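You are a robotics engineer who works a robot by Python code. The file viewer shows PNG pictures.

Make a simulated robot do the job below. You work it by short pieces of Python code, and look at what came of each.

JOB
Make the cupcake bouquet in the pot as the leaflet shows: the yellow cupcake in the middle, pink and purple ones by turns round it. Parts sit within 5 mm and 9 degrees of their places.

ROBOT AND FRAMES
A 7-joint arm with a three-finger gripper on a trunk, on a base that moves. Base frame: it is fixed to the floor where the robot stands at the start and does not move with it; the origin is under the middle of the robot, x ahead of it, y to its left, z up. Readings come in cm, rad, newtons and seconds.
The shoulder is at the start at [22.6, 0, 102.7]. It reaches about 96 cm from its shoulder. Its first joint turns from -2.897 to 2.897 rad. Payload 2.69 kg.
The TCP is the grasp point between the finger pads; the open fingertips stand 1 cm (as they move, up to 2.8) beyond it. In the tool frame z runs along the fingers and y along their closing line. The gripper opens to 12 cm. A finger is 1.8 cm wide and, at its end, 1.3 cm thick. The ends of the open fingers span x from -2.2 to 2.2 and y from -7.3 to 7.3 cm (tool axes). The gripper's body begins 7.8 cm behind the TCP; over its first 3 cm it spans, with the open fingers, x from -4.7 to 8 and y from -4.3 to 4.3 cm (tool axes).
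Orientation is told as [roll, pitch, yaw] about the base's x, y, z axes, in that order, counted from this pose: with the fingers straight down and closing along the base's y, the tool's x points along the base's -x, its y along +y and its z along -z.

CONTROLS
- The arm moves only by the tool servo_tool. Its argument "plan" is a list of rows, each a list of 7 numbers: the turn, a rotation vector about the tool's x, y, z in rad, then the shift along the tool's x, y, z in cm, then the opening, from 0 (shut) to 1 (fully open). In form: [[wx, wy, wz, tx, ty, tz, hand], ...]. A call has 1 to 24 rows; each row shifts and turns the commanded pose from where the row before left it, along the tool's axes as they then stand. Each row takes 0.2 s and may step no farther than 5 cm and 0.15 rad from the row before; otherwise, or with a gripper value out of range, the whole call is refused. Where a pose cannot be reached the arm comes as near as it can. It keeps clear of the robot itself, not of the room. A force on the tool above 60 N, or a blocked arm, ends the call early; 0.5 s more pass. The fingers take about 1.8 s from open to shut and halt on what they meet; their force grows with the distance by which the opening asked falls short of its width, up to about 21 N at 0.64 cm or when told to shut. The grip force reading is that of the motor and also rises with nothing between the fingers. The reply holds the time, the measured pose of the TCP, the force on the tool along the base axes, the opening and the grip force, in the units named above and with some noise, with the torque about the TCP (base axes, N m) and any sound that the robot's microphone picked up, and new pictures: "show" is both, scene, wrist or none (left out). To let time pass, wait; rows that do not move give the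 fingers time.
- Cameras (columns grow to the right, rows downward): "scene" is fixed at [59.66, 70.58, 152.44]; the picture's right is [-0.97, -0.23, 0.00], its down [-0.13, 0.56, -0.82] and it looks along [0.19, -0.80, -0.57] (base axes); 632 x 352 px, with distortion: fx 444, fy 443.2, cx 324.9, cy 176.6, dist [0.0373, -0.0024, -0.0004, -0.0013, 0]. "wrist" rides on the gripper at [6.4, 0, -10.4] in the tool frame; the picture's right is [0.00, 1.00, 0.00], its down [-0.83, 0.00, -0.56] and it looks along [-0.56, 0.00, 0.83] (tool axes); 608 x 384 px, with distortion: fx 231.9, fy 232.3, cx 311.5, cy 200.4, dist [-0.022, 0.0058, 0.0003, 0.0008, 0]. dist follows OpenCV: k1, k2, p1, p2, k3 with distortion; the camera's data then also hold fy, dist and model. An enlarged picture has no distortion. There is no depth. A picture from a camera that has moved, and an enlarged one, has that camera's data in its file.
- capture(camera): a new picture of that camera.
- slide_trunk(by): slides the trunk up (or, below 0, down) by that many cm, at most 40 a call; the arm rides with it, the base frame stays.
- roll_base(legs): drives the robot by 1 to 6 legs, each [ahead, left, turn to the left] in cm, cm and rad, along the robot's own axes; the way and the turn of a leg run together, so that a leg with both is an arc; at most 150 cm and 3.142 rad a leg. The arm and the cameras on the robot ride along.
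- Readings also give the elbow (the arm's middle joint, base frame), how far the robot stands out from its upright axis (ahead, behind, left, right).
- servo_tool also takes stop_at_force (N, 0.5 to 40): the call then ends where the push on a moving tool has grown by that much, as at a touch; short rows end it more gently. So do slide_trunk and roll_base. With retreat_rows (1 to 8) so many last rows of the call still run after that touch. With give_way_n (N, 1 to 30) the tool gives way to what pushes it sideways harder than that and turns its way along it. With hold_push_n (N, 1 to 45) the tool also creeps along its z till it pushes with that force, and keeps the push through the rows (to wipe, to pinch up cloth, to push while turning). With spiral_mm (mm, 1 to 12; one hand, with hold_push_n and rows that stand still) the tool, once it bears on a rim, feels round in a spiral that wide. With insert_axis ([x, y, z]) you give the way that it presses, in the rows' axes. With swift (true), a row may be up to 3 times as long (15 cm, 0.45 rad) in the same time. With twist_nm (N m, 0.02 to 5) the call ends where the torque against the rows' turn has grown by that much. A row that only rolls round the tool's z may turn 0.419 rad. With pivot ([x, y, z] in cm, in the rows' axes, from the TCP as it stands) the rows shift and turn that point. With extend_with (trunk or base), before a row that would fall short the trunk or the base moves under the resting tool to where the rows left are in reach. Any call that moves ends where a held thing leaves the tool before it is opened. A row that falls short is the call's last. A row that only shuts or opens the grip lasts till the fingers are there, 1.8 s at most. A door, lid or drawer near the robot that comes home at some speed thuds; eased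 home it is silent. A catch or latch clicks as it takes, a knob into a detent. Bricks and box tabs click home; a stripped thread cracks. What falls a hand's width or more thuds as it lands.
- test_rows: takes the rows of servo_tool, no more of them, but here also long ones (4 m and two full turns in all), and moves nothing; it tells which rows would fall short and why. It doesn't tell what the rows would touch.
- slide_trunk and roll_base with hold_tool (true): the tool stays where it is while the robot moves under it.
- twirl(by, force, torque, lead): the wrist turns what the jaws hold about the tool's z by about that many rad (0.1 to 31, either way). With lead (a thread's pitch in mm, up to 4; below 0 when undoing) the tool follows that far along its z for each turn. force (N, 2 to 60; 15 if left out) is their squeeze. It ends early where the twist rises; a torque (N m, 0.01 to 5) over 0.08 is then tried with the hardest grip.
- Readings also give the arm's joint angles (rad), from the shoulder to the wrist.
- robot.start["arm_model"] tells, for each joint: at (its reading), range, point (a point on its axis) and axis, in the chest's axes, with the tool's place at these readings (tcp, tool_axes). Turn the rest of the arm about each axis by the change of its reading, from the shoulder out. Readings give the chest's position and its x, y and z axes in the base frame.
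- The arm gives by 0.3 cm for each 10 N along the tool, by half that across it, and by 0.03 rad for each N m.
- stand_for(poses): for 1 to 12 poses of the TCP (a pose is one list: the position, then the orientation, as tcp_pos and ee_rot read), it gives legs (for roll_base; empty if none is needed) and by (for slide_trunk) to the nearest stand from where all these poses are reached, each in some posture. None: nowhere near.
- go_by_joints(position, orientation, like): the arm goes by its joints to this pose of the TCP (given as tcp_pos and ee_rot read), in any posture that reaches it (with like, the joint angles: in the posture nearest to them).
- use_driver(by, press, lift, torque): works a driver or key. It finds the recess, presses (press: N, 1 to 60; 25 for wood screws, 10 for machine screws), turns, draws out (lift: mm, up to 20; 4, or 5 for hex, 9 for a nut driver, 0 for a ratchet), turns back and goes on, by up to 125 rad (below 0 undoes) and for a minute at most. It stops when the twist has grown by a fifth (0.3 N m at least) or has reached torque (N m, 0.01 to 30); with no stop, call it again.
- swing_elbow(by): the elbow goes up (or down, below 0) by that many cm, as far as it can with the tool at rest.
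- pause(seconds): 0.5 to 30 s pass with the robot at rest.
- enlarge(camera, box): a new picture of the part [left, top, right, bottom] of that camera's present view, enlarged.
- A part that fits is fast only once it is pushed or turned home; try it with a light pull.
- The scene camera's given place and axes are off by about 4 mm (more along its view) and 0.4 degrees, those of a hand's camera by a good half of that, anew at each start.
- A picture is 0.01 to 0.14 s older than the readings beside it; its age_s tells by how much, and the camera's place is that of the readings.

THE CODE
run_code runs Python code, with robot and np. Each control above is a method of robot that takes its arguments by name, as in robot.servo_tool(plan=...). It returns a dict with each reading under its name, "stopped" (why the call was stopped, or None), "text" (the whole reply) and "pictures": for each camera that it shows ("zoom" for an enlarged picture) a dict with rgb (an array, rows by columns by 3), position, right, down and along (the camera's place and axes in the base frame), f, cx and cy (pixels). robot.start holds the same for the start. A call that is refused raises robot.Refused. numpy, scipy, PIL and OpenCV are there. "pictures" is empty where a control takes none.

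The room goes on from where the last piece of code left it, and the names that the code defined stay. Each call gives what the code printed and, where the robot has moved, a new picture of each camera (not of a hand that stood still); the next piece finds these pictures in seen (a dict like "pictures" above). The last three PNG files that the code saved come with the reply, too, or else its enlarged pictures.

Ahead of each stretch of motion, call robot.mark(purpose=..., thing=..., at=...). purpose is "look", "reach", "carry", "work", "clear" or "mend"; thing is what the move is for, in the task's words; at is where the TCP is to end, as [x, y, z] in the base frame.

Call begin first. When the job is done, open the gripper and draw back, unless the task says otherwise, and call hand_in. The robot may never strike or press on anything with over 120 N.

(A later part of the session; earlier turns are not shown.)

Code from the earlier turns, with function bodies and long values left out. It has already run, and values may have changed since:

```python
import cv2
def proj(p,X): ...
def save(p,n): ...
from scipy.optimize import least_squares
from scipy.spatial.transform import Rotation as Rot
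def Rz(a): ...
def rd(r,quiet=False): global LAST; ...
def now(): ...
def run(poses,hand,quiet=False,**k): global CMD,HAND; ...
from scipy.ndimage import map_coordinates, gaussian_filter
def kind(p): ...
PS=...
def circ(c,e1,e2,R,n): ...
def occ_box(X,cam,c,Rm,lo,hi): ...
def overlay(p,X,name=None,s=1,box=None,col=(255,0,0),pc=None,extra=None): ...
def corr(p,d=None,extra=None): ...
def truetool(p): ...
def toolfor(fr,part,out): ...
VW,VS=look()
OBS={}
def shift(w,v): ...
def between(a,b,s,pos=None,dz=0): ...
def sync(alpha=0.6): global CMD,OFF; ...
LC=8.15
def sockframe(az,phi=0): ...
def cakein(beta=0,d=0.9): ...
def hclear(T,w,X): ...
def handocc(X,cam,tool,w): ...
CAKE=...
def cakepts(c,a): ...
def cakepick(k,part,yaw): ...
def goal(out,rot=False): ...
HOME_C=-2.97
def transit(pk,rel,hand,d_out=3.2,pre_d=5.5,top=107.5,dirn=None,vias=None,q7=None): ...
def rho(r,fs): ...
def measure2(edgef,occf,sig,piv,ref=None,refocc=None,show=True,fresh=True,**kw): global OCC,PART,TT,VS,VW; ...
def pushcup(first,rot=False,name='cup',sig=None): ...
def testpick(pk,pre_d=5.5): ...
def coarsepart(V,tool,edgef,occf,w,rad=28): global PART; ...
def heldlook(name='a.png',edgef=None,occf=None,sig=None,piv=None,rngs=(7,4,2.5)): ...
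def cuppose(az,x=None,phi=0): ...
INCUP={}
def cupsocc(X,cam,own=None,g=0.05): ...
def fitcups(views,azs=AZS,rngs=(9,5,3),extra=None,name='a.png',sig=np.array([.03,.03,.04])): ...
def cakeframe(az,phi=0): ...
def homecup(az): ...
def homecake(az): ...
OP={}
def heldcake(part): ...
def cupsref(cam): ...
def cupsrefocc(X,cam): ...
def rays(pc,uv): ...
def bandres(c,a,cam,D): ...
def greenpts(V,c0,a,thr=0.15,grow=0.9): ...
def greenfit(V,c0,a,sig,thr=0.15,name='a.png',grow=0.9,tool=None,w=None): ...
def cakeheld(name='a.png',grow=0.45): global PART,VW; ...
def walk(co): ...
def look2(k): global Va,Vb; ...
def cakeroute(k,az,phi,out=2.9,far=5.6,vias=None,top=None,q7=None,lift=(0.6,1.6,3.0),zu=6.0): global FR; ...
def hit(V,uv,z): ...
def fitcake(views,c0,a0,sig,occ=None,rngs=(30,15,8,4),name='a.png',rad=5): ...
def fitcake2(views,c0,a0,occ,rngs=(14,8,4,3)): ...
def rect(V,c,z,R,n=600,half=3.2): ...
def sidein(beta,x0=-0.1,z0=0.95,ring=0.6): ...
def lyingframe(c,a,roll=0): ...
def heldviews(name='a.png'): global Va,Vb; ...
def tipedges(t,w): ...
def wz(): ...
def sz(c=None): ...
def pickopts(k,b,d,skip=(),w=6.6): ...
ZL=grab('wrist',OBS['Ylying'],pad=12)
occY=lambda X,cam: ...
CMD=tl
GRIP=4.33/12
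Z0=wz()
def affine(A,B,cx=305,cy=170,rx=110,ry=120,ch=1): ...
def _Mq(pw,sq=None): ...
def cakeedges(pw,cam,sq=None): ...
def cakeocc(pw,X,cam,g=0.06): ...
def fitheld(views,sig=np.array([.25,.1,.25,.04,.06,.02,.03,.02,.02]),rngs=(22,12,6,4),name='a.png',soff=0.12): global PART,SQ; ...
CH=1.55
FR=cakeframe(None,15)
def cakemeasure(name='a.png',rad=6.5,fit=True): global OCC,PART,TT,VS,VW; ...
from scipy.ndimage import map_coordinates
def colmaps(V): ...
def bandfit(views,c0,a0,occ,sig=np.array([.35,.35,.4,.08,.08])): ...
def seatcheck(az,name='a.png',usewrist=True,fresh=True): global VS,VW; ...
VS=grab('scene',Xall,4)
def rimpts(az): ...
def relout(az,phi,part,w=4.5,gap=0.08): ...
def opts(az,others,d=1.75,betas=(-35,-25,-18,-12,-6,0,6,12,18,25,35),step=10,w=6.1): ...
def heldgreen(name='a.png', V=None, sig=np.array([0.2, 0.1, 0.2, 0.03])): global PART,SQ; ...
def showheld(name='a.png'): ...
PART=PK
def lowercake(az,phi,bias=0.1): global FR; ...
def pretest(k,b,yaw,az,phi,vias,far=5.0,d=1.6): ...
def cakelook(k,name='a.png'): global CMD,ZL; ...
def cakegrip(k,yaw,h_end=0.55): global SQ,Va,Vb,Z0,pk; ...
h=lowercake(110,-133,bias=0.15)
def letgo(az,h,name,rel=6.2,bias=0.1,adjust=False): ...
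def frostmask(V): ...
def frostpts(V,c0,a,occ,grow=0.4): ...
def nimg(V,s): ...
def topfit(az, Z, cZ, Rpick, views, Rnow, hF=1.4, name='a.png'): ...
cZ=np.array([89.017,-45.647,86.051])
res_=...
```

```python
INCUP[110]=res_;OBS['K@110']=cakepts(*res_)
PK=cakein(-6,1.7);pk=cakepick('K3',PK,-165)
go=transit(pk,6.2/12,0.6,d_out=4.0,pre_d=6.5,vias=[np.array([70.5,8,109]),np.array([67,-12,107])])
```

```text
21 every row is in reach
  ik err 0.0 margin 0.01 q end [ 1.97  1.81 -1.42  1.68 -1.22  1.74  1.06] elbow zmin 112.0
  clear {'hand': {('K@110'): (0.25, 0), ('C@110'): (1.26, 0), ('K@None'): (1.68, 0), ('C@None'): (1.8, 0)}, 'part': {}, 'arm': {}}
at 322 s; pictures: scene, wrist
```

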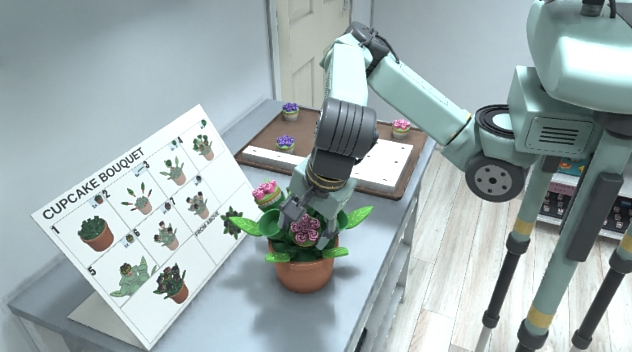

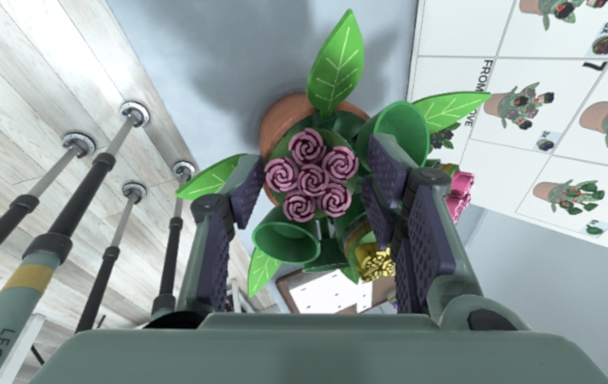

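```python
def minclear(P,hs,keys=None):
    X=np.vstack([OBS[k] for k in OBS if k[:2] in('K@','C@','L@')]);o=[]
    for i in range(1,len(P)):
        o.append(min(hclear(between(P[i-1],P[i],s),hs[i]*12,X) for s in(0.25,0.5,0.75,1)))
    return np.round(o,1)
cl=dict(zip(go.__code__.co_freevars,[c.cell_contents for c in go.__closure__]));mc=minclear([cl['o1']]+cl['P'],[cl['rel']]+cl['hs']);print(mc[:10])
assert mc.min()>1.0
go('second pink cupcake','third pink cupcake')
cakelook('K3')
```

```text
[ 2.1  3.4  3.5  3.2  3.7  6.   6.   7.6 10.5 11.2]
   at [ 74.271  16.793 106.403] miss [-0.11  -0.073 -0.069] rot miss mrad [ 1.  3. -1.] 
stop: None | t 327.7 tcp [64.57, -53.81, 93.46] rot [0.007, -0.102, 1.829] F [-0.3, -0.9, 0.0] M [0.01, -0.03, -0.03] w 7.16 gf 0.0
   q [1.97, 1.798, -1.41, 1.674, -1.241, 1.759, 1.056] elbow [31.9, -43.49, 111.07] base [20.02, -9.73, -0.011] chest [32.54, -9.81, 102.64]
    ["joints allow a turn about the tool's z of: [1.396, -4.014]"]
   at [ 64.533 -53.756  93.362] miss [-0.256 -0.124 -0.038] rot miss mrad [-4.  6. -6.] 
green fit n 393 inliers 392 sectors of 12: 12 dx [ 0.104 -0.324 -0.086]
true [ 64.533 -53.756  93.362] reading [64.57, -53.81, 93.46] centre [ 64.693 -53.207  85.944] in tool [ 0.27  -0.345  7.427]
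at 328 s; pictures: scene, wrist, a.png
```

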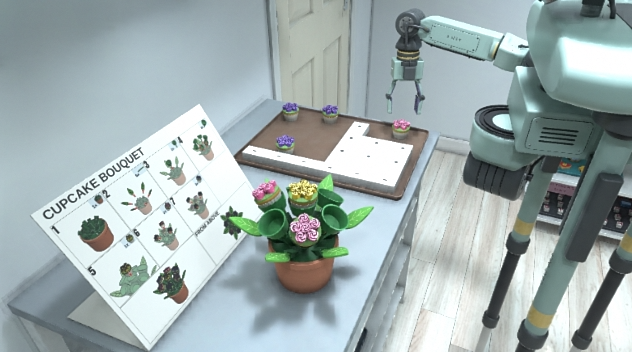

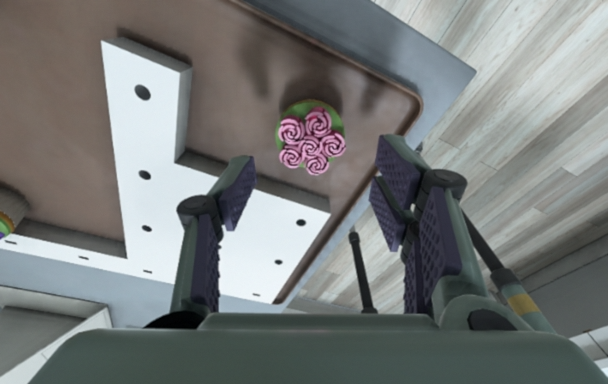

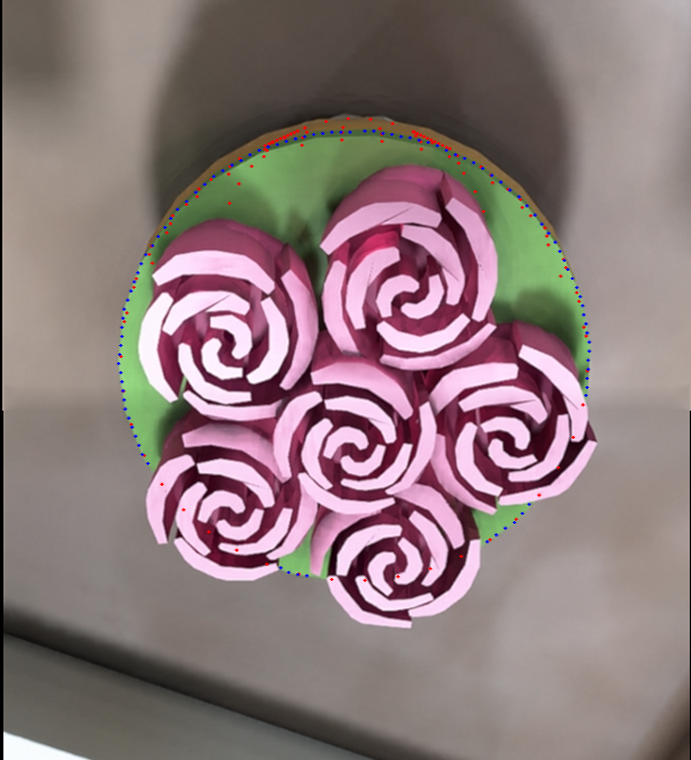

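```python
PRE=dict(Z=ZL,c=CAKE['K3'].copy(),yaw=-165)
cakegrip('K3',-165)
```

```text
clear {'hand': {('table'): (2.25, 4), ('foam'): (4.62, 4)}, 'part': {}, 'arm': {}}
stop: None | t 330.8 tcp [64.57, -53.36, 86.83] rot [0.0, -0.108, 1.834] F [0.2, -0.6, -0.4] M [-0.01, 0.05, -0.02] w 4.43 gf 3.4
   q [1.984, 1.716, -1.497, 1.742, -1.321, 1.669, 1.072] elbow [31.18, -43.54, 108.09] base [20.03, -9.73, -0.011] chest [32.53, -9.81, 102.64]
    ['mean force: [-0.22, 0.06, 0.42]', "joints allow a turn about the tool's z of: [1.92, -4.014]"]
   at [ 64.647 -53.36   86.82 ] miss [-0.07  -0.061 -0.03 ] rot miss mrad [1. 0. 2.] 
held outline n 239 inl 238 dx [ 0.04 -0.04  0.07 -0.01] tips under frosting top 1.71
at 331 s; pictures: scene, wrist, a.png
```

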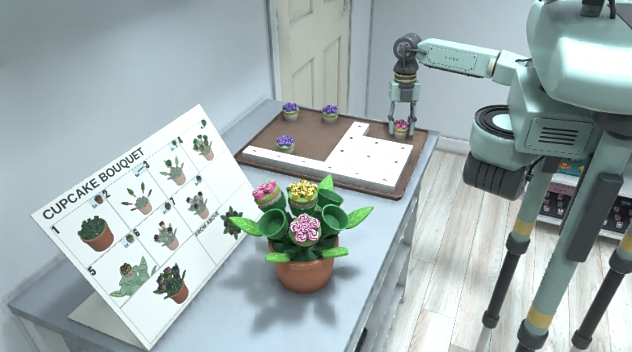

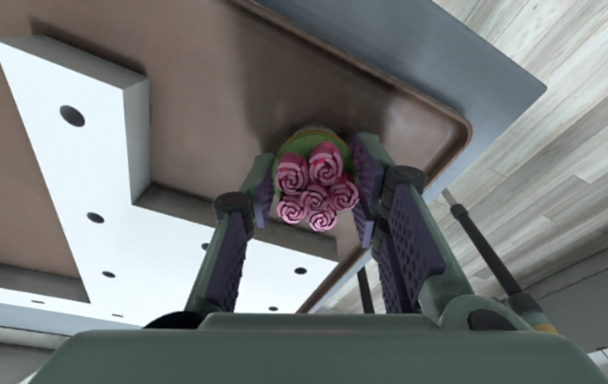

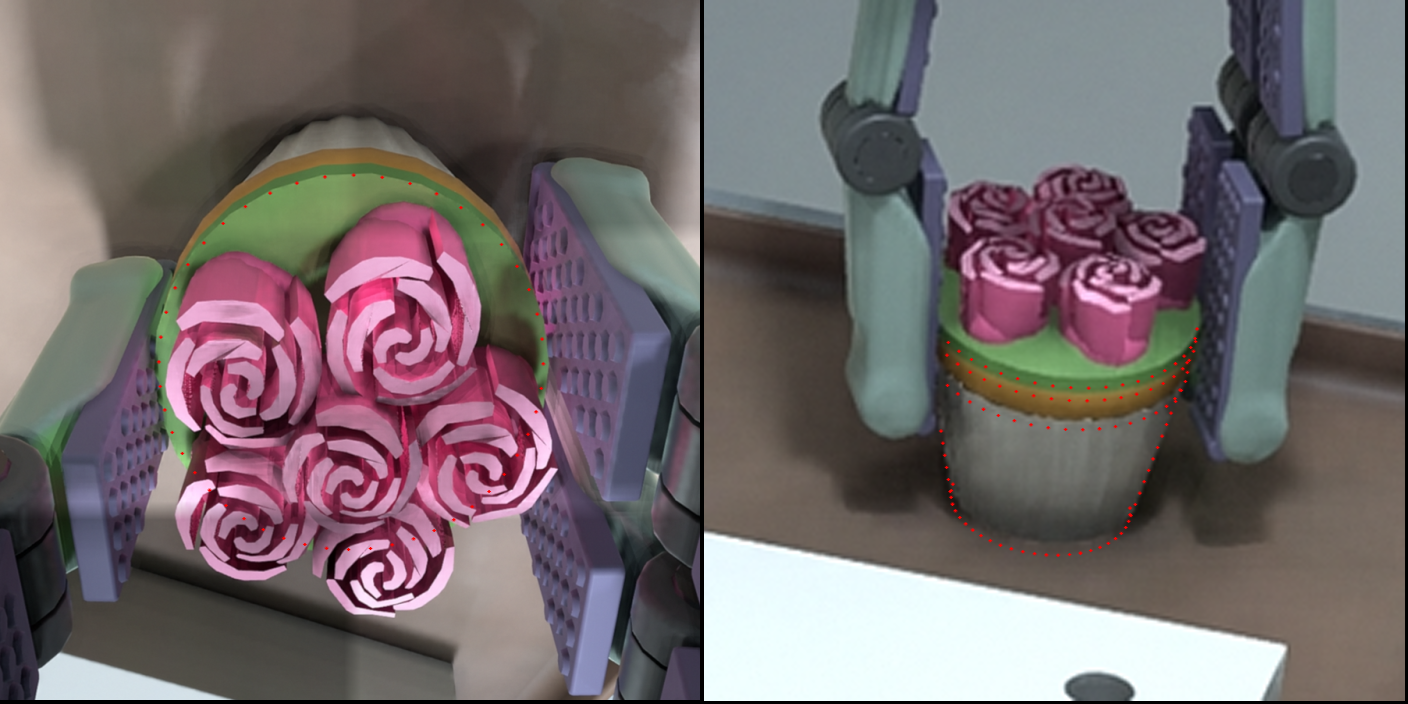

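```python
sync();t0=CMD[0]+CMD[1]@PART[0]
P=cakeroute('K3',230,42,out=3.0,far=5.0,lift=(0.45,1.0,2.4),zu=5.0,vias=[t0+[0.8,5,9.0],np.array([70,-13,105.5])])
robot.mark(purpose='carry',thing='pink cupcake to the near right cup',at=list(map(float,toolfor(FR,PART,0.5)[0])))
r=run(P[:2],GRIP);Z1=wz();print(affine(Z0,Z1,300,215,110,125,0));save(np.hstack([Z0,Z1]),'b.png')
```

```text
21 every row is in reach
  ik err 0.0 margin 0.2 q end [ 1.29  1.94 -0.9   2.37 -0.93  1.27  1.21] elbow zmin 109.0
  clear {'hand': {('C@230'): (2.62, 18), ('K@None'): (2.77, 18), ('C@170'): (3.28, 18), ('C@290'): (3.53, 18)}, 'part': {('C@230'): (1.27, 18), ('table'): (2.47, 0), ('K@None'): (3.36, 18), ('L@260'): (4.0, 15)}, 'arm': {}}
[[64.7, -53.3, 86.3], [64.7, -53.3, 86.9], [64.7, -53.3, 88.3], [64.7, -53.3, 89.6], [64.8, -52.6, 92.1], [65.3, -49.4, 94.2], [65.8, -46.0, 96.0], [66.3, -42.5, 97.7], [66.7, -39.0, 99.2], [67.2, -35.4, 100.7], [67.6, -31.8, 102.0], [68.0, -28.1, 103.2], [68.5, -24.3, 104.1], [69.0, -20.5, 104.9], [69.5, -16.7, 105.3], [70.0, -12.9, 105.5], [70.6, -9.0, 105.5], [71.2, -5.2, 105.5], [71.8, -1.3, 105.4], [72.4, 1.1, 104.8], [72.8, 1.4, 103.6]]
stop: None | t 331.5 tcp [64.79, -53.33, 87.84] rot [0.0, -0.108, 1.834] F [-0.2, 1.0, -0.3] M [0.02, -0.03, 0.02] w 4.49 gf 3.5
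   q [1.981, 1.73, -1.485, 1.735, -1.307, 1.681, 1.072] elbow [31.4, -43.83, 108.7] base [20.02, -9.73, -0.011] chest [32.54, -9.81, 102.64]
    ["joints allow a turn about the tool's z of: [1.92, -4.014]"]
   at [ 64.821 -53.343  87.906] miss [ 0.169 -0.007  0.071] rot miss mrad [ 1. -0.  2.] 
(0.934, [[1.001, 0.0], [0.001, 1.0]], array([-0., -0.]))
at 332 s; pictures: scene, wrist, b.png
```

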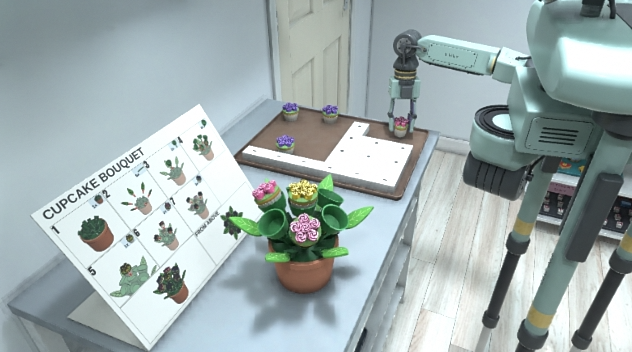

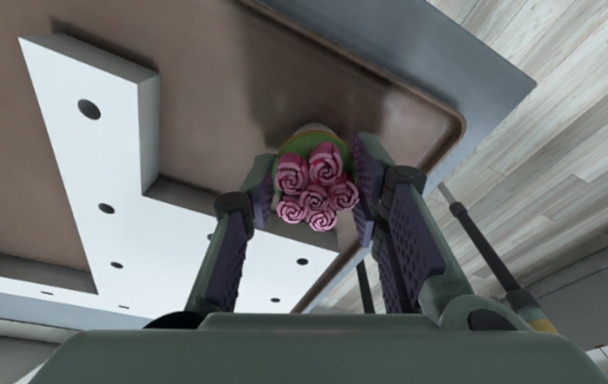

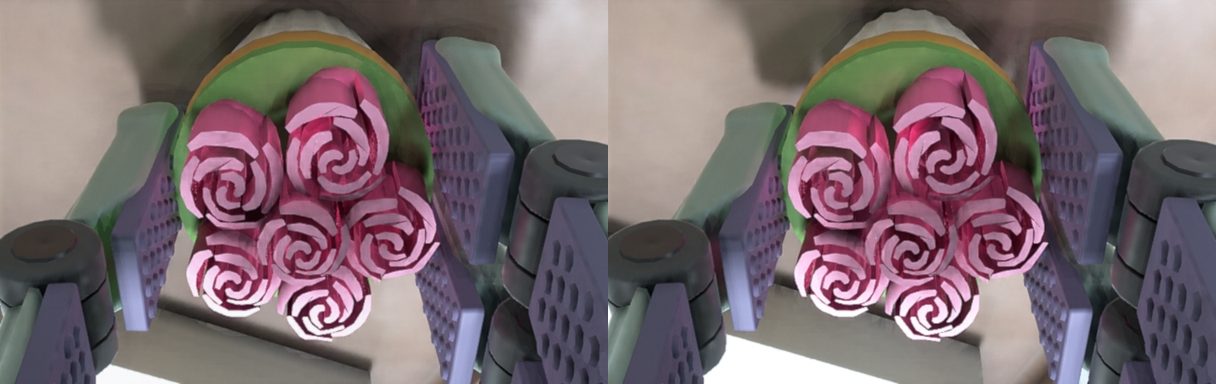

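```python
r=run(P[2:],GRIP);Z4=wz();print(affine(Z1,Z4,300,215,110,125,0));save(np.hstack([Z1,Z4]),'b.png')
assert not r['stopped'];cakemeasure(fit=False)
```

```text
stop: None | t 335.7 tcp [72.23, 1.25, 104.42] rot [-0.392, 0.245, -3.129] F [-0.8, -0.9, -1.4] M [0.03, -0.01, 0.0] w 4.49 gf 4.0
   q [1.283, 1.932, -0.885, 2.37, -0.925, 1.281, 1.218] elbow [54.03, -40.58, 117.28] base [20.02, -9.73, -0.011] chest [32.55, -9.81, 102.62]
    ["joints allow a turn about the tool's z of: [0.349, -4.538]"]
   at [ 72.318   1.227 104.3  ] miss [-0.254  0.214 -0.144] rot miss mrad [-2. -1.  2.] 
(0.836, [[1.003, 0.002], [0.001, 1.0]], array([0.1, 0. ]))
wrist reg shift [6 2] q 0.167 n 240 med 0.53 e [ 0.022  0.124 -0.137] [ 4.8 -2.4 -1.5]
tip in socket frame [-0.179 -0.25   3.022] tilt mrad [5. 2. 3.]
at 336 s; pictures: scene, wrist, b.png, a.png
```

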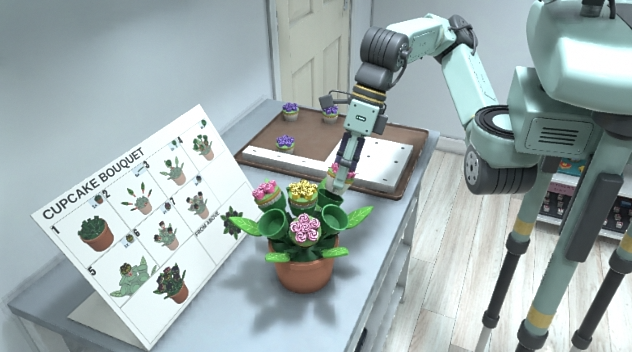

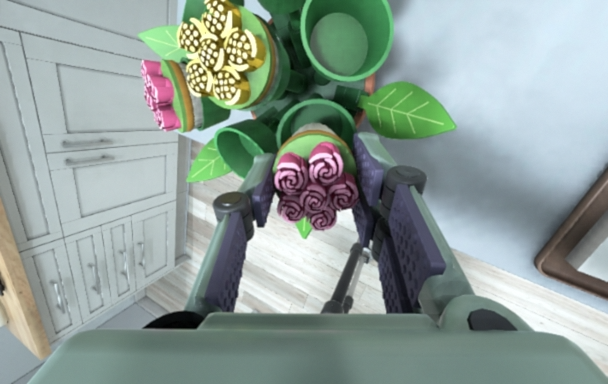

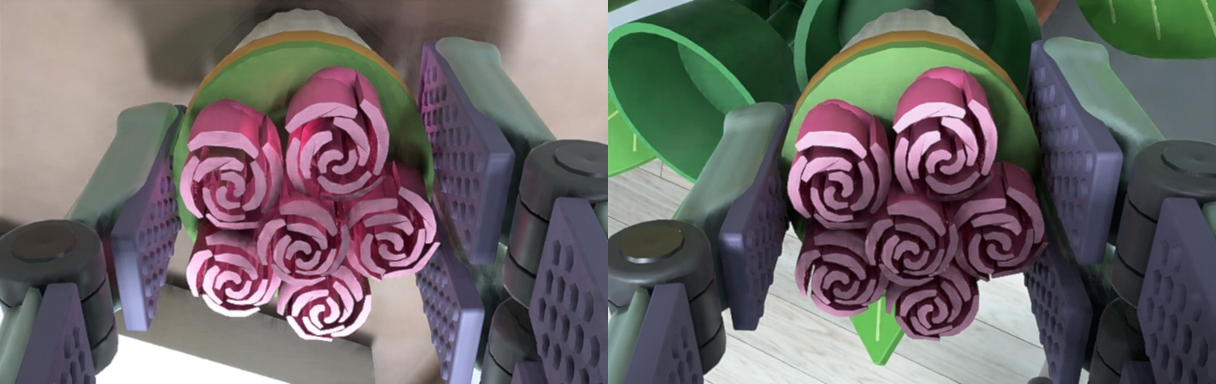

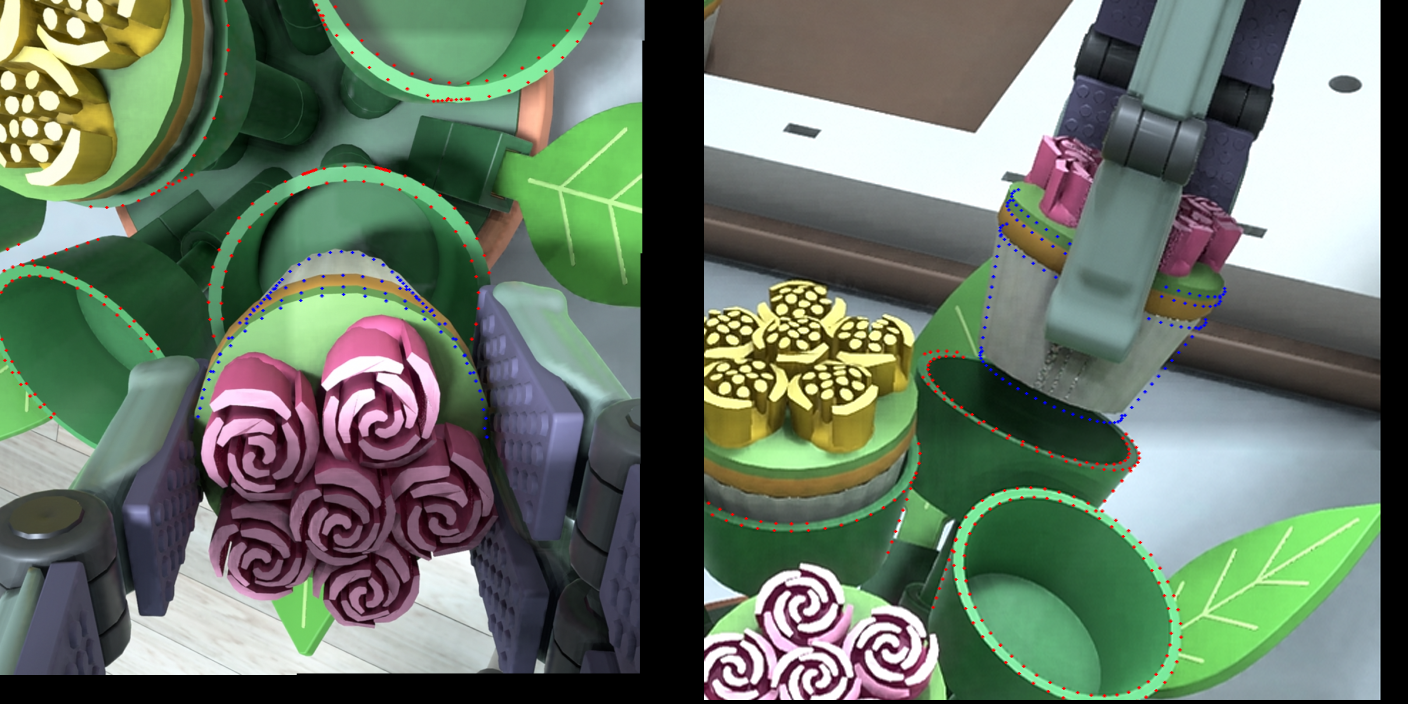

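```python
cakemeasure(fit=True);h=lowercake(230,42,bias=0.12)
```

```text
wrist reg shift [6 2] q 0.167 n 241 med 0.53 e [ 0.022  0.124 -0.137] [ 4.9 -2.4 -1.5]
held fit n [97, 113] med 0.8 dx [ 0.07 -0.   -0.15] mrad [-3.  7. -1.] SQ [0.863 1.005 0.997] scene off [0.03 0.   0.  ]
tip in socket frame [-0.182 -0.174  3.167] tilt mrad [12. -1.  5.]
release height 0.6
  clear {'hand': {('C@170'): (0.92, 7), ('C@None'): (1.44, 7), ('C@290'): (1.7, 7), ('K@None'): (1.7, 7)}, 'part': {}, 'arm': {}}
stop: None | t 337.5 tcp [73.47, 1.9, 102.32] rot [-0.4, 0.236, -3.123] F [0.6, -0.3, -0.8] M [0.03, 0.01, 0.0] w 4.49 gf 4.3
   q [1.25, 1.929, -0.965, 2.377, -0.976, 1.234, 1.216] elbow [55.33, -40.62, 117.22] base [20.03, -9.73, -0.011] chest [32.54, -9.81, 102.62]
    ["joints allow a turn about the tool's z of: [0.524, -4.538]"]
   at [ 73.467   2.03  102.373] miss [-0.186  0.121  0.095] rot miss mrad [ 4. -2.  6.] 
wrist reg shift [-7  8] q 0.168 n 223 med 0.6 e [ 0.157  0.004 -0.09 ] [ 2.1 -5.5 -6.5]
tip in socket frame [0.    0.262 0.727] tilt mrad [-3. 12.  8.]
at 338 s; pictures: scene, wrist, b.png, a.png
```

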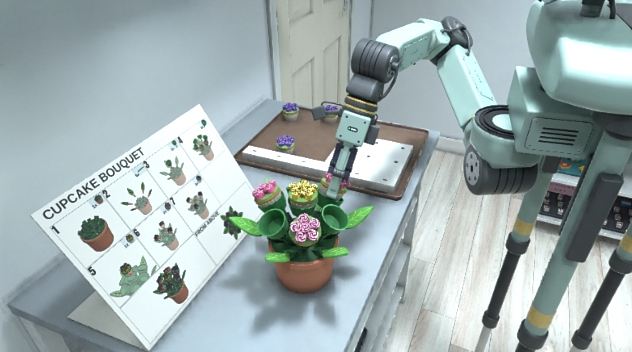

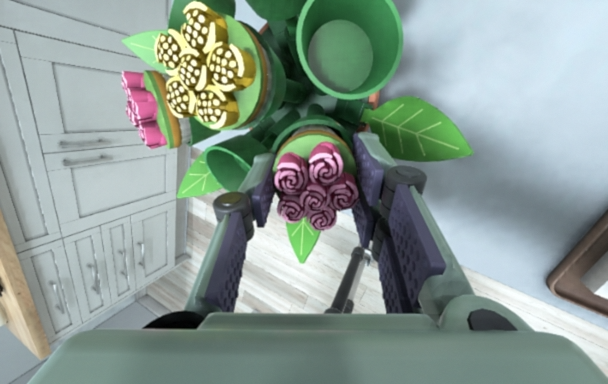

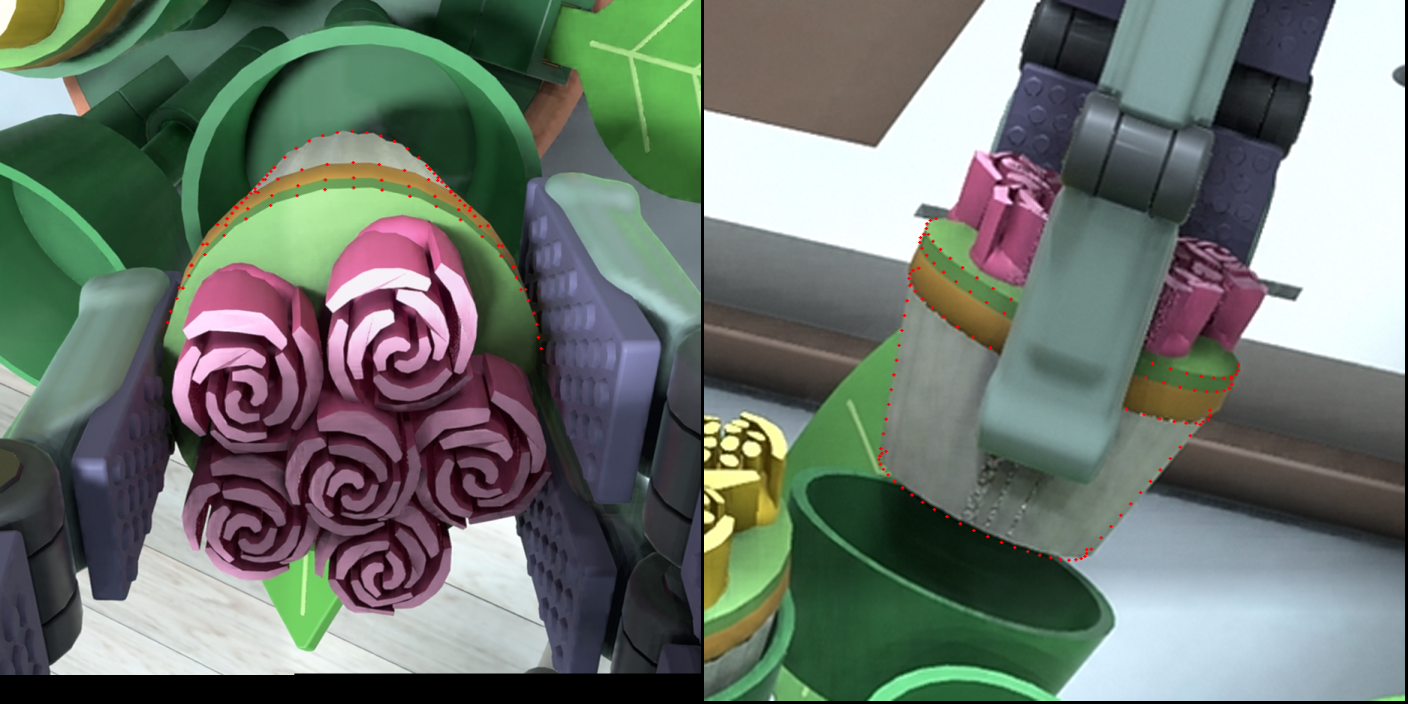

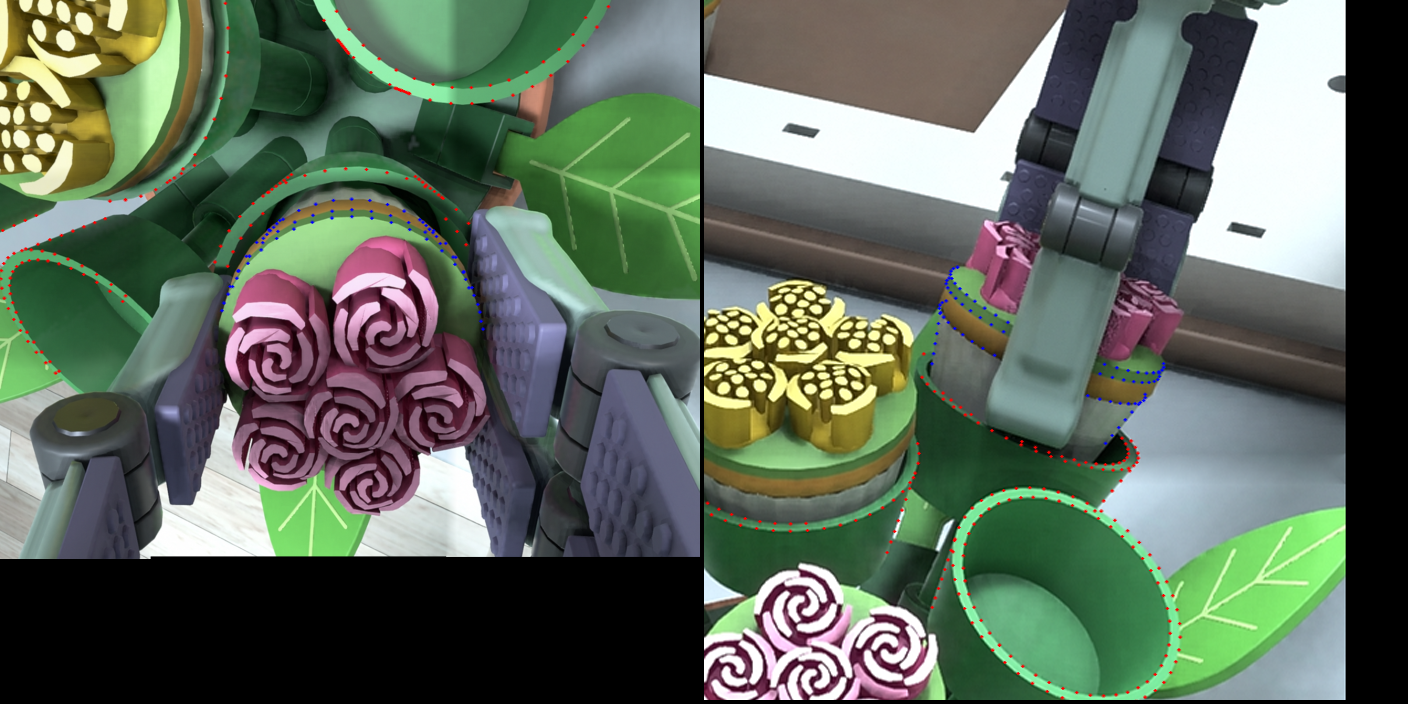

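```python
letgo(230,h,'third pink cupcake',bias=0.12,adjust=True)
res_=topfit(230,PRE['Z'],PRE['c'],Rz(np.radians(PRE['yaw'])),[VW],FR[1],name='b.png')
```

```text
adjust [-0.14  0.14 -0.14]
stop: None | t 338.6 tcp [73.21, 2.09, 102.22] rot [-0.4, 0.238, -3.123] F [0.7, -0.2, -0.1] M [0.0, 0.03, 0.01] w 6.19 gf 0.1
   q [1.251, 1.93, -0.965, 2.384, -0.977, 1.23, 1.222] elbow [55.33, -40.62, 117.22] base [20.03, -9.73, -0.011] chest [32.53, -9.81, 102.62]
    ['mean force: [-0.58, 0.08, -0.35]', "joints allow a turn about the tool's z of: [0.524, -4.538]"]
   at [ 73.22    2.126 102.313] miss [-0.293  0.08   0.173] rot miss mrad [ 4. -2.  5.] 
wrist reg shift [-13  14] q 0.168 n 193 med 0.56 e [ 0.211 -0.089 -0.053] [ 1.4 -4.4 -7.4]
band fit [ 0.23  0.05 -0.12] [0.5 1.8]
cake [ 73.77   2.46 100.79] axis [-0.317 -0.408  0.856] elev 58.9 az -127.8 n [64, 66] med 0.54
seat offset in cup frame (out,tang,up) [ 0.19  0.08 -0.12] tilt to cup deg [0.9 1. ] | to nominal [ 0.49  0.09 -0.1 ] 3.2
w ncc 0.74 outline n 446 inl 441
seat offset in cup frame (out,tang,up) [ 0.23  0.06 -0.13] tilt to cup deg [0.1 0.2] | to nominal [ 0.52  0.07 -0.11] 2.2
at 339 s; pictures: scene, wrist, a.png, b.png
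```

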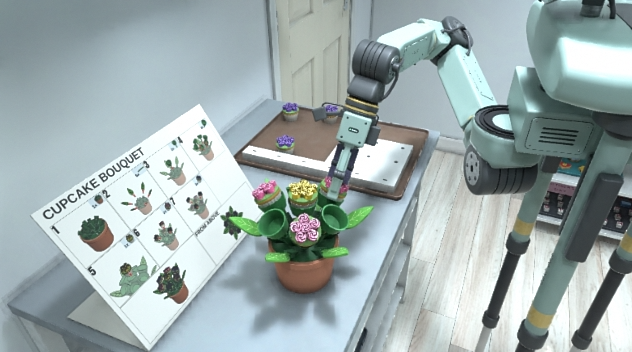

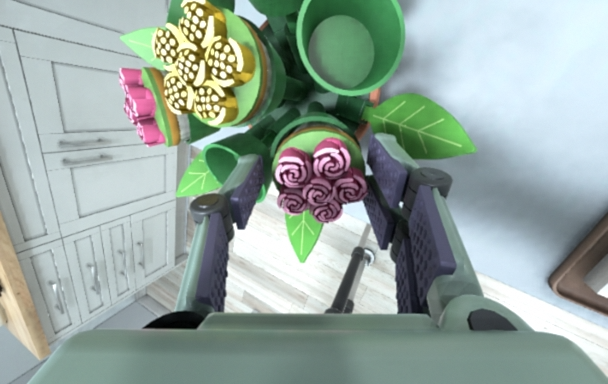

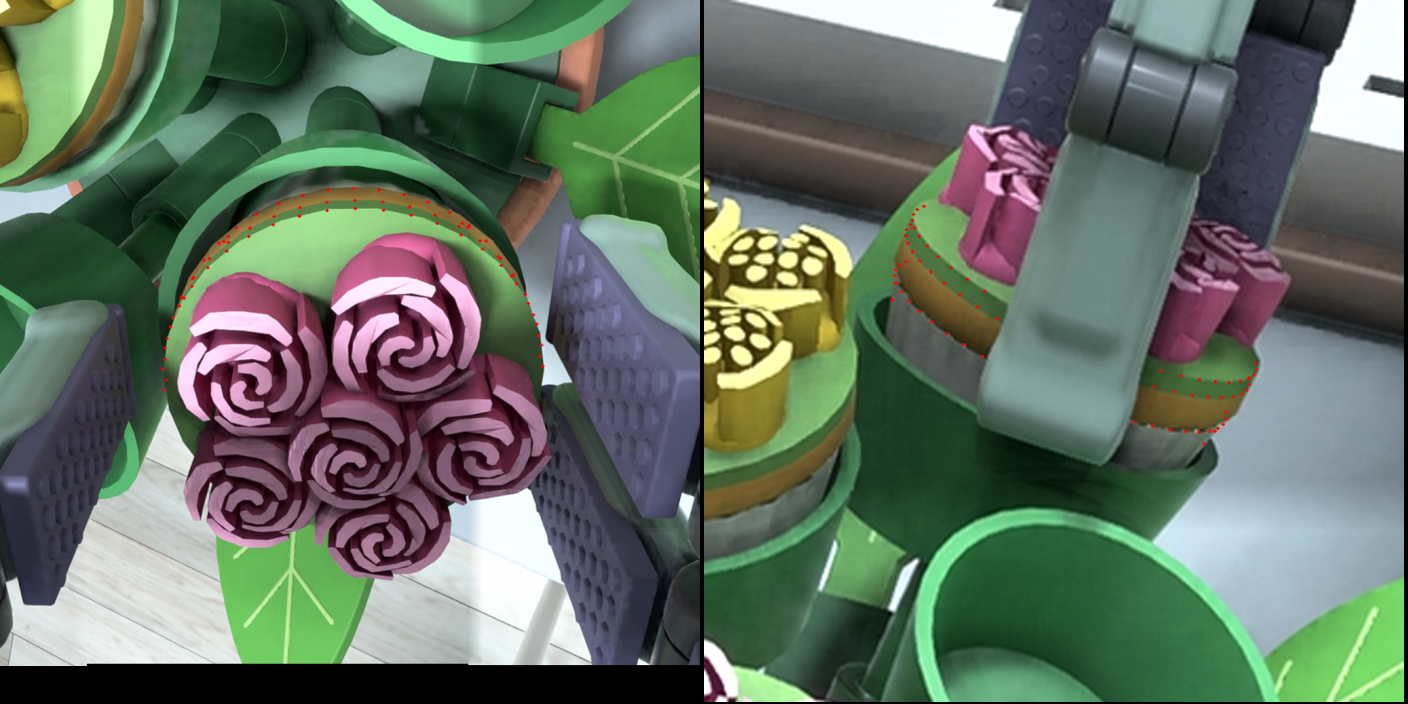

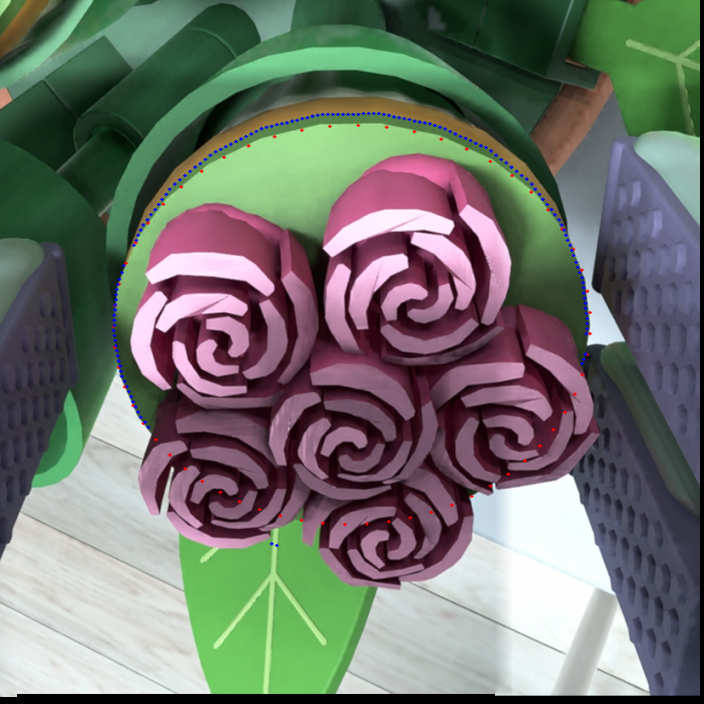

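```python
for az in(290,170,50):
    OP[az]=opts(az,[350,110,230],d=1.68,w=6.0,betas=(-30,-24,-18,-12,-6,0,6,12,18,24,30),step=5);print(az,'(beta,phi,clear,release height,margin,q7)')
    for b in sorted(set(x[0] for x in OP[az]),key=abs)[:7]:
        print('   ',sorted([x for x in OP[az] if x[0]==b],key=lambda x:-(min(x[2],0.9)+3*min(x[4],0.25)))[:5])
for k in('U1','U2','U3'):
    for b in(0,6,24): print(k,b,[(x[0],x[1],x[2],x[3]) for x in pickopts(k,b,1.7) if -1.3<x[3]<2.3][::2])
```

```text
290 (beta,phi,clear,release height,margin,q7)
    [(0, -30, 0.84, 0.3, 0.36, 1.3), (0, -35, 0.7, 0.3, 0.36, 1.4), (0, 35, 0.7, 0.3, 0.36, 0.1), (0, -40, 0.63, 0.3, 0.36, 1.5), (0, 30, 0.62, 0.3, 0.36, 0.2)]
    [(6, -30, 0.99, 0.51, 0.39, 1.3), (6, -35, 0.77, 0.51, 0.39, 1.4), (6, 35, 0.77, 0.51, 0.43, 0.2), (6, -25, 0.73, 0.51, 0.4, 1.2), (6, 40, 0.69, 0.51, 0.43, 0.1)]
    [(-6, -35, 0.87, 0.51, 0.32, 1.3), (-6, -40, 0.76, 0.51, 0.33, 1.4), (-6, -30, 0.76, 0.51, 0.32, 1.2), (-6, 30, 0.75, 0.51, 0.29, 0.2), (-6, 35, 0.71, 0.51, 0.29, 0.1)]
    [(12, -30, 1.03, 0.75, 0.42, 1.4), (12, -25, 0.91, 0.75, 0.43, 1.3), (12, 40, 0.86, 0.75, 0.5, 0.1), (12, -35, 0.83, 0.75, 0.41, 1.5), (12, 35, 0.8, 0.75, 0.5, 0.2)]
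    [(-12, -40, 0.9, 0.75, 0.3, 1.4), (-12, -35, 1.04, 0.75, 0.29, 1.3), (-12, 30, 0.92, 0.75, 0.22, 0.2), (-12, -30, 0.78, 0.75, 0.28, 1.2), (-12, -45, 0.71, 0.75, 0.31, 1.4)]
    [(-18, -40, 1.09, 0.96, 0.26, 1.3), (-18, -35, 1.0, 0.96, 0.25, 1.2), (-18, -45, 0.87, 0.96, 0.28, 1.4), (-18, -30, 0.76, 0.96, 0.23, 1.1), (-18, -50, 0.69, 0.96, 0.29, 1.5)]
    [(18, -30, 1.02, 0.99, 0.42, 1.5), (18, -25, 1.1, 0.99, 0.44, 1.4), (18, 40, 1.03, 0.99, 0.49, 0.1), (18, -20, 0.84, 0.99, 0.43, 1.3), (18, -35, 0.82, 0.99, 0.41, 1.5)]
170 (beta,phi,clear,release height,margin,q7)
    [(0, -30, 0.79, 0.3, 0.07, -2.1), (0, -35, 0.68, 0.3, 0.07, -2.0), (0, -25, 0.63, 0.3, 0.07, -2.2), (0, -40, 0.6, 0.3, 0.07, -1.9), (0, -5, 0.54, 0.3, 0.07, -2.5)]
    [(6, -35, 0.78, 0.51, 0.05, -2.0), (6, -180, 0.54, 0.51, 0.12, 0.5), (6, 175, 0.56, 0.51, 0.11, 0.6), (6, 170, 0.52, 0.51, 0.11, 0.7), (6, -115, 0.48, 0.51, 0.12, -0.7)]
    [(-6, -35, 0.85, 0.51, 0.09, -2.0), (-6, -40, 0.76, 0.51, 0.09, -1.9), (-6, -30, 0.72, 0.51, 0.1, -2.1), (-6, 0, 0.54, 0.51, 0.12, -2.6), (-6, -5, 0.56, 0.51, 0.11, -2.5)]
    [(12, -125, 0.54, 0.75, 0.17, -0.5), (12, -120, 0.53, 0.75, 0.17, -0.6), (12, -115, 0.5, 0.75, 0.16, -0.7), (12, -130, 0.46, 0.75, 0.17, -0.5), (12, -110, 0.45, 0.75, 0.15, -0.8)]
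    [(-12, 45, 0.56, 0.75, 0.18, 2.8), (-12, 50, 0.54, 0.75, 0.17, 2.7), (-12, 55, 0.54, 0.75, 0.17, 2.6), (-12, 60, 0.53, 0.75, 0.17, 2.5), (-12, 65, 0.5, 0.75, 0.16, 2.4)]
    [(-18, 55, 0.62, 0.96, 0.22, 2.5), (-18, 50, 0.57, 0.96, 0.22, 2.6), (-18, 60, 0.59, 0.96, 0.21, 2.5), (-18, 40, 0.65, 0.96, 0.18, 2.8), (-18, 45, 0.57, 0.96, 0.2, 2.7)]
    [(18, -125, 0.63, 0.99, 0.22, -0.6), (18, -130, 0.59, 0.99, 0.22, -0.5), (18, -120, 0.61, 0.99, 0.21, -0.7), (18, -135, 0.57, 0.99, 0.2, -0.4), (18, -115, 0.54, 0.99, 0.2, -0.8)]
50 (beta,phi,clear,release height,margin,q7)
    [(18, -75, 0.58, 0.99, 0.05, 0.2), (18, -65, 0.56, 0.99, 0.05, -0.0), (18, -80, 0.55, 0.99, 0.05, 0.3), (18, -70, 0.53, 0.99, 0.05, 0.1), (18, -85, 0.36, 0.99, 0.05, 0.4)]
    [(-24, 80, 0.68, 1.2, 0.09, -2.5), (-24, 75, 0.71, 1.2, 0.08, -2.4), (-24, 135, 0.65, 1.2, 0.08, 2.8), (-24, 70, 0.64, 1.2, 0.07, -2.3), (-24, 65, 0.63, 1.2, 0.06, -2.2)]
    [(24, -75, 0.73, 1.2, 0.12, 0.2), (24, -35, 0.88, 1.2, 0.05, -0.5), (24, -80, 0.68, 1.2, 0.11, 0.3), (24, -55, 0.68, 1.2, 0.1, -0.2), (24, -40, 0.77, 1.2, 0.07, -0.4)]
    [(-30, 75, 0.87, 1.38, 0.13, -2.4), (-30, 80, 0.76, 1.38, 0.14, -2.4), (-30, 135, 0.75, 1.38, 0.14, 2.8), (-30, 140, 0.72, 1.38, 0.13, 2.7), (-30, 70, 0.73, 1.38, 0.11, -2.3)]
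    [(30, -75, 0.86, 1.38, 0.18, 0.2), (30, -80, 0.77, 1.38, 0.18, 0.3), (30, -70, 0.74, 1.38, 0.18, 0.2), (30, -65, 0.69, 1.38, 0.18, 0.1), (30, -50, 0.74, 1.38, 0.16, -0.2)]
U1 0 [(-180, 1.5, 0.32, 1.8), (-30, 0.7, 0.32, -0.8), (-10, 1.1, 0.32, -1.2)]
U1 6 [(-180, 1.6, 0.31, 1.9), (-30, 0.6, 0.35, -0.8), (-10, 0.9, 0.34, -1.2)]
U1 24 [(-180, 1.8, 0.27, 2.0), (-160, 0.8, 0.32, 1.7), (170, 1.2, 0.24, 2.2)]
U2 0 [(-180, 5.6, 0.31, 1.3), (-160, 5.6, 0.31, 0.9), (-140, 6.3, 0.31, 0.6), (-120, 7.8, 0.31, 0.2), (-100, 8.6, 0.31, -0.1), (-80, 7.6, 0.31, -0.5), (-60, 7.3, 0.31, -0.8), (-40, 5.9, 0.31, -1.2), (140, 7.0, 0.31, 2.0), (160, 5.8, 0.31, 1.6)]
U2 6 [(-180, 5.6, 0.33, 1.3), (-160, 5.7, 0.35, 1.0), (-140, 6.5, 0.37, 0.6), (-120, 7.8, 0.37, 0.3), (-100, 8.7, 0.37, -0.1), (-80, 7.6, 0.36, -0.5), (-60, 7.3, 0.35, -0.9), (-40, 6.0, 0.32, -1.2), (140, 6.7, 0.3, 2.0), (160, 5.6, 0.31, 1.7)]
U2 24 [(-180, 5.5, 0.34, 1.6), (-160, 5.8, 0.39, 1.3), (-140, 6.3, 0.44, 0.9), (-120, 7.4, 0.47, 0.4), (-100, 8.1, 0.5, -0.0), (-80, 7.3, 0.51, -0.5), (-60, 6.9, 0.47, -0.9), (130, 5.0, 0.21, 2.2), (150, 5.2, 0.27, 2.0), (170, 5.1, 0.32, 1.7)]
U3 0 []
U3 6 []
U3 24 [(-180, 5.7, 0.37, 1.4), (-160, 4.9, 0.39, 1.1), (-140, 4.4, 0.42, 0.8), (-120, 5.0, 0.46, 0.4), (-100, 5.2, 0.48, -0.1), (-80, 5.4, 0.48, -0.6), (170, 5.5, 0.31, 1.5)]
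at 339 s; pictures: none, as the robot has not moved
```

```python
import inspect
print(CAKE)
print(now())
print(list(OBS.keys()))
```

```text
{'U1': array([ 96.618, -35.551,  86.03 ]), 'U2': array([ 88.085, -57.954,  86.03 ]), 'U3': array([101.481, -56.812,  86.03 ])}
(array([ 73.22 ,   2.126, 102.313]), array([[ 0.972,  0.107,  0.208],
       [ 0.017, -0.92 ,  0.393],
       [ 0.233, -0.378, -0.896]]))
['pot', 'U2', 'U3', 'leaflet', 'foam', 'table', 'L@260', 'L@200', 'L@140', 'L@320', 'L@20', 'L@80', 'C@None', 'C@50', 'C@110', 'C@350', 'C@170', 'C@230', 'C@290', 'U1', 'K@None', 'K@350', 'K@110', 'K@230']
at 339 s; pictures: none, as the robot has not moved
```

```python
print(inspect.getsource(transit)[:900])
pickopts('U1',6,1.7); pickopts('U1',12,1.7)
print(cakeframe(290,-30)); print(PS)
for b in (6,12):
    pretest('U1',b,180,290,-30,[[85,-17,103]])
```

```text
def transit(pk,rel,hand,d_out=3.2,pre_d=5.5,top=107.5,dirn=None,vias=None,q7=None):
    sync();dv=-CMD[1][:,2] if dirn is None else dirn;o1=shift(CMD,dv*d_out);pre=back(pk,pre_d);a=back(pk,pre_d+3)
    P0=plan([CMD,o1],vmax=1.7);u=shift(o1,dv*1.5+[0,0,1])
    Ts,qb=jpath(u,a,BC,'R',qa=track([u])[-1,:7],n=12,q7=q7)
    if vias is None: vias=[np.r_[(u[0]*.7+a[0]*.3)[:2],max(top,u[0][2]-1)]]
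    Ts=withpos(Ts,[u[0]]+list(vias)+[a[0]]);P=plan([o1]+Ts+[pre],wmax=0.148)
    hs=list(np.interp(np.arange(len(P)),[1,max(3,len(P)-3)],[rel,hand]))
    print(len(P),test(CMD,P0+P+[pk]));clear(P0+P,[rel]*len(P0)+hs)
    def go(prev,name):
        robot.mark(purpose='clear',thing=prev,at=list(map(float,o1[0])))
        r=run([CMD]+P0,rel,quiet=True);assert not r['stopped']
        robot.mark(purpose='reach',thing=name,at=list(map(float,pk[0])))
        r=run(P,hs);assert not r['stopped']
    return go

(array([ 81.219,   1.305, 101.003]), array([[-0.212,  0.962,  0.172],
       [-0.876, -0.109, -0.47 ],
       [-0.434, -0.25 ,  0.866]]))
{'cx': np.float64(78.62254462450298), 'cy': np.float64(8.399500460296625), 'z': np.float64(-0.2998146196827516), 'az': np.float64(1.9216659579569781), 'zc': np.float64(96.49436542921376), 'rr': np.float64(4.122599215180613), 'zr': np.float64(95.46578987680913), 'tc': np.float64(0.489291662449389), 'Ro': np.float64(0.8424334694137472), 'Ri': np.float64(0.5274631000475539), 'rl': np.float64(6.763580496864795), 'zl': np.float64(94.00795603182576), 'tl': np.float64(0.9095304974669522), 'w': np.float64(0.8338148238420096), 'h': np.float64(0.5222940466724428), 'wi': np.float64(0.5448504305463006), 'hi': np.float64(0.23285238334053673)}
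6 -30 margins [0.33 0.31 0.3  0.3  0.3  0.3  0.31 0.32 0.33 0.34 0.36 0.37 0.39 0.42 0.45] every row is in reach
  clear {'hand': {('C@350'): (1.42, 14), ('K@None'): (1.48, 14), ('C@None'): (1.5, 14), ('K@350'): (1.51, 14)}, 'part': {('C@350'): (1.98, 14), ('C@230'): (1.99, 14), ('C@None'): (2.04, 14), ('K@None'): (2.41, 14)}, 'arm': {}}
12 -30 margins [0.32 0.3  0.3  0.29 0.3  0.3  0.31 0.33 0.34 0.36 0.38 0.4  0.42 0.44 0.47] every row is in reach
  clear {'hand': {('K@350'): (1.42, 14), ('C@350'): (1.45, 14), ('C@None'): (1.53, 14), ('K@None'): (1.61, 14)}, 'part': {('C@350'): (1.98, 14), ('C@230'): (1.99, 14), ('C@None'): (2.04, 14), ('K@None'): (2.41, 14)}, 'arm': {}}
at 339 s; pictures: scene, wrist
```

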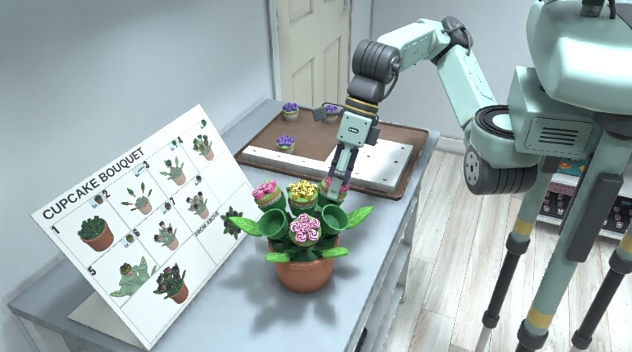

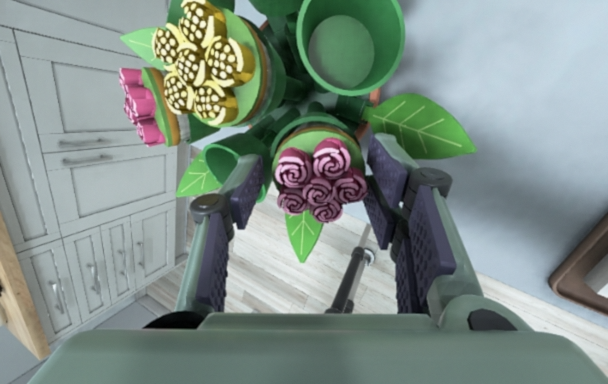

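```python
print(pickopts('U1',6,1.7)); print(pickopts('U1',12,1.7))
PK=cakein(8,1.7); pk=cakepick('U1',PK,180); print(pk)
go=transit(pk,6.2/12,0.6,d_out=4.0,pre_d=6.5,vias=[[78,-12,106]])
cl=dict(zip(go.__code__.co_freevars,[c.cell_contents for c in go.__closure__])); print(minclear([cl['o1']]+cl['P'],[cl['rel']]+cl['hs']))
print([p[0].round(1).tolist() for p in cl['P0']+cl['P']])
```

```text
[(-180, 1.6, 0.31, 1.9), (-170, 1.0, 0.32, 1.7), (-30, 0.6, 0.35, -0.8), (-20, 1.3, 0.35, -1.0), (-10, 0.9, 0.34, -1.2), (170, 1.0, 0.3, 2.0)]
[(-180, 1.7, 0.3, 1.9), (-170, 1.1, 0.31, 1.8), (-160, 0.6, 0.33, 1.6), (-20, 1.2, 0.38, -1.1), (-10, 0.9, 0.35, -1.3), (170, 1.1, 0.28, 2.1)]
(array([ 96.618, -35.425,  86.925]), array([[-0.   , -1.   , -0.   ],
       [-0.99 ,  0.   , -0.139],
       [ 0.139,  0.   , -0.99 ]]))
15 every row is in reach
  ik err 0.0 margin 0.19 q end [ 1.09  1.88 -1.57  1.39 -1.4   1.66  1.87] elbow zmin 113.0
  clear {'hand': {('K@230'): (0.2, 0), ('C@230'): (1.09, 0), ('C@170'): (1.67, 0), ('K@None'): (1.86, 0)}, 'part': {}, 'arm': {}}
[ 2.   3.4  4.3  4.7  6.5  7.8 10.5 13.9 17.4 20.2 21.6 23.2 25.3 26.8 27. ]
[[73.2, 1.7, 102.9], [72.9, 1.2, 104.1], [72.7, 0.7, 105.2], [72.5, 0.4, 105.8], [72.3, 0.2, 107.3], [72.9, -1.9, 108.0], [74.5, -5.5, 107.4], [76.3, -9.1, 106.7], [78.2, -12.3, 105.9], [80.2, -15.4, 105.1], [82.2, -18.3, 104.1], [84.3, -21.1, 103.1], [86.5, -23.9, 102.0], [88.7, -26.4, 100.8], [91.0, -28.9, 99.5], [93.4, -31.3, 98.1], [95.9, -33.4, 97.1], [96.6, -34.4, 94.8], [96.6, -34.5, 93.4]]
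at 339 s; pictures: scene, wrist
```

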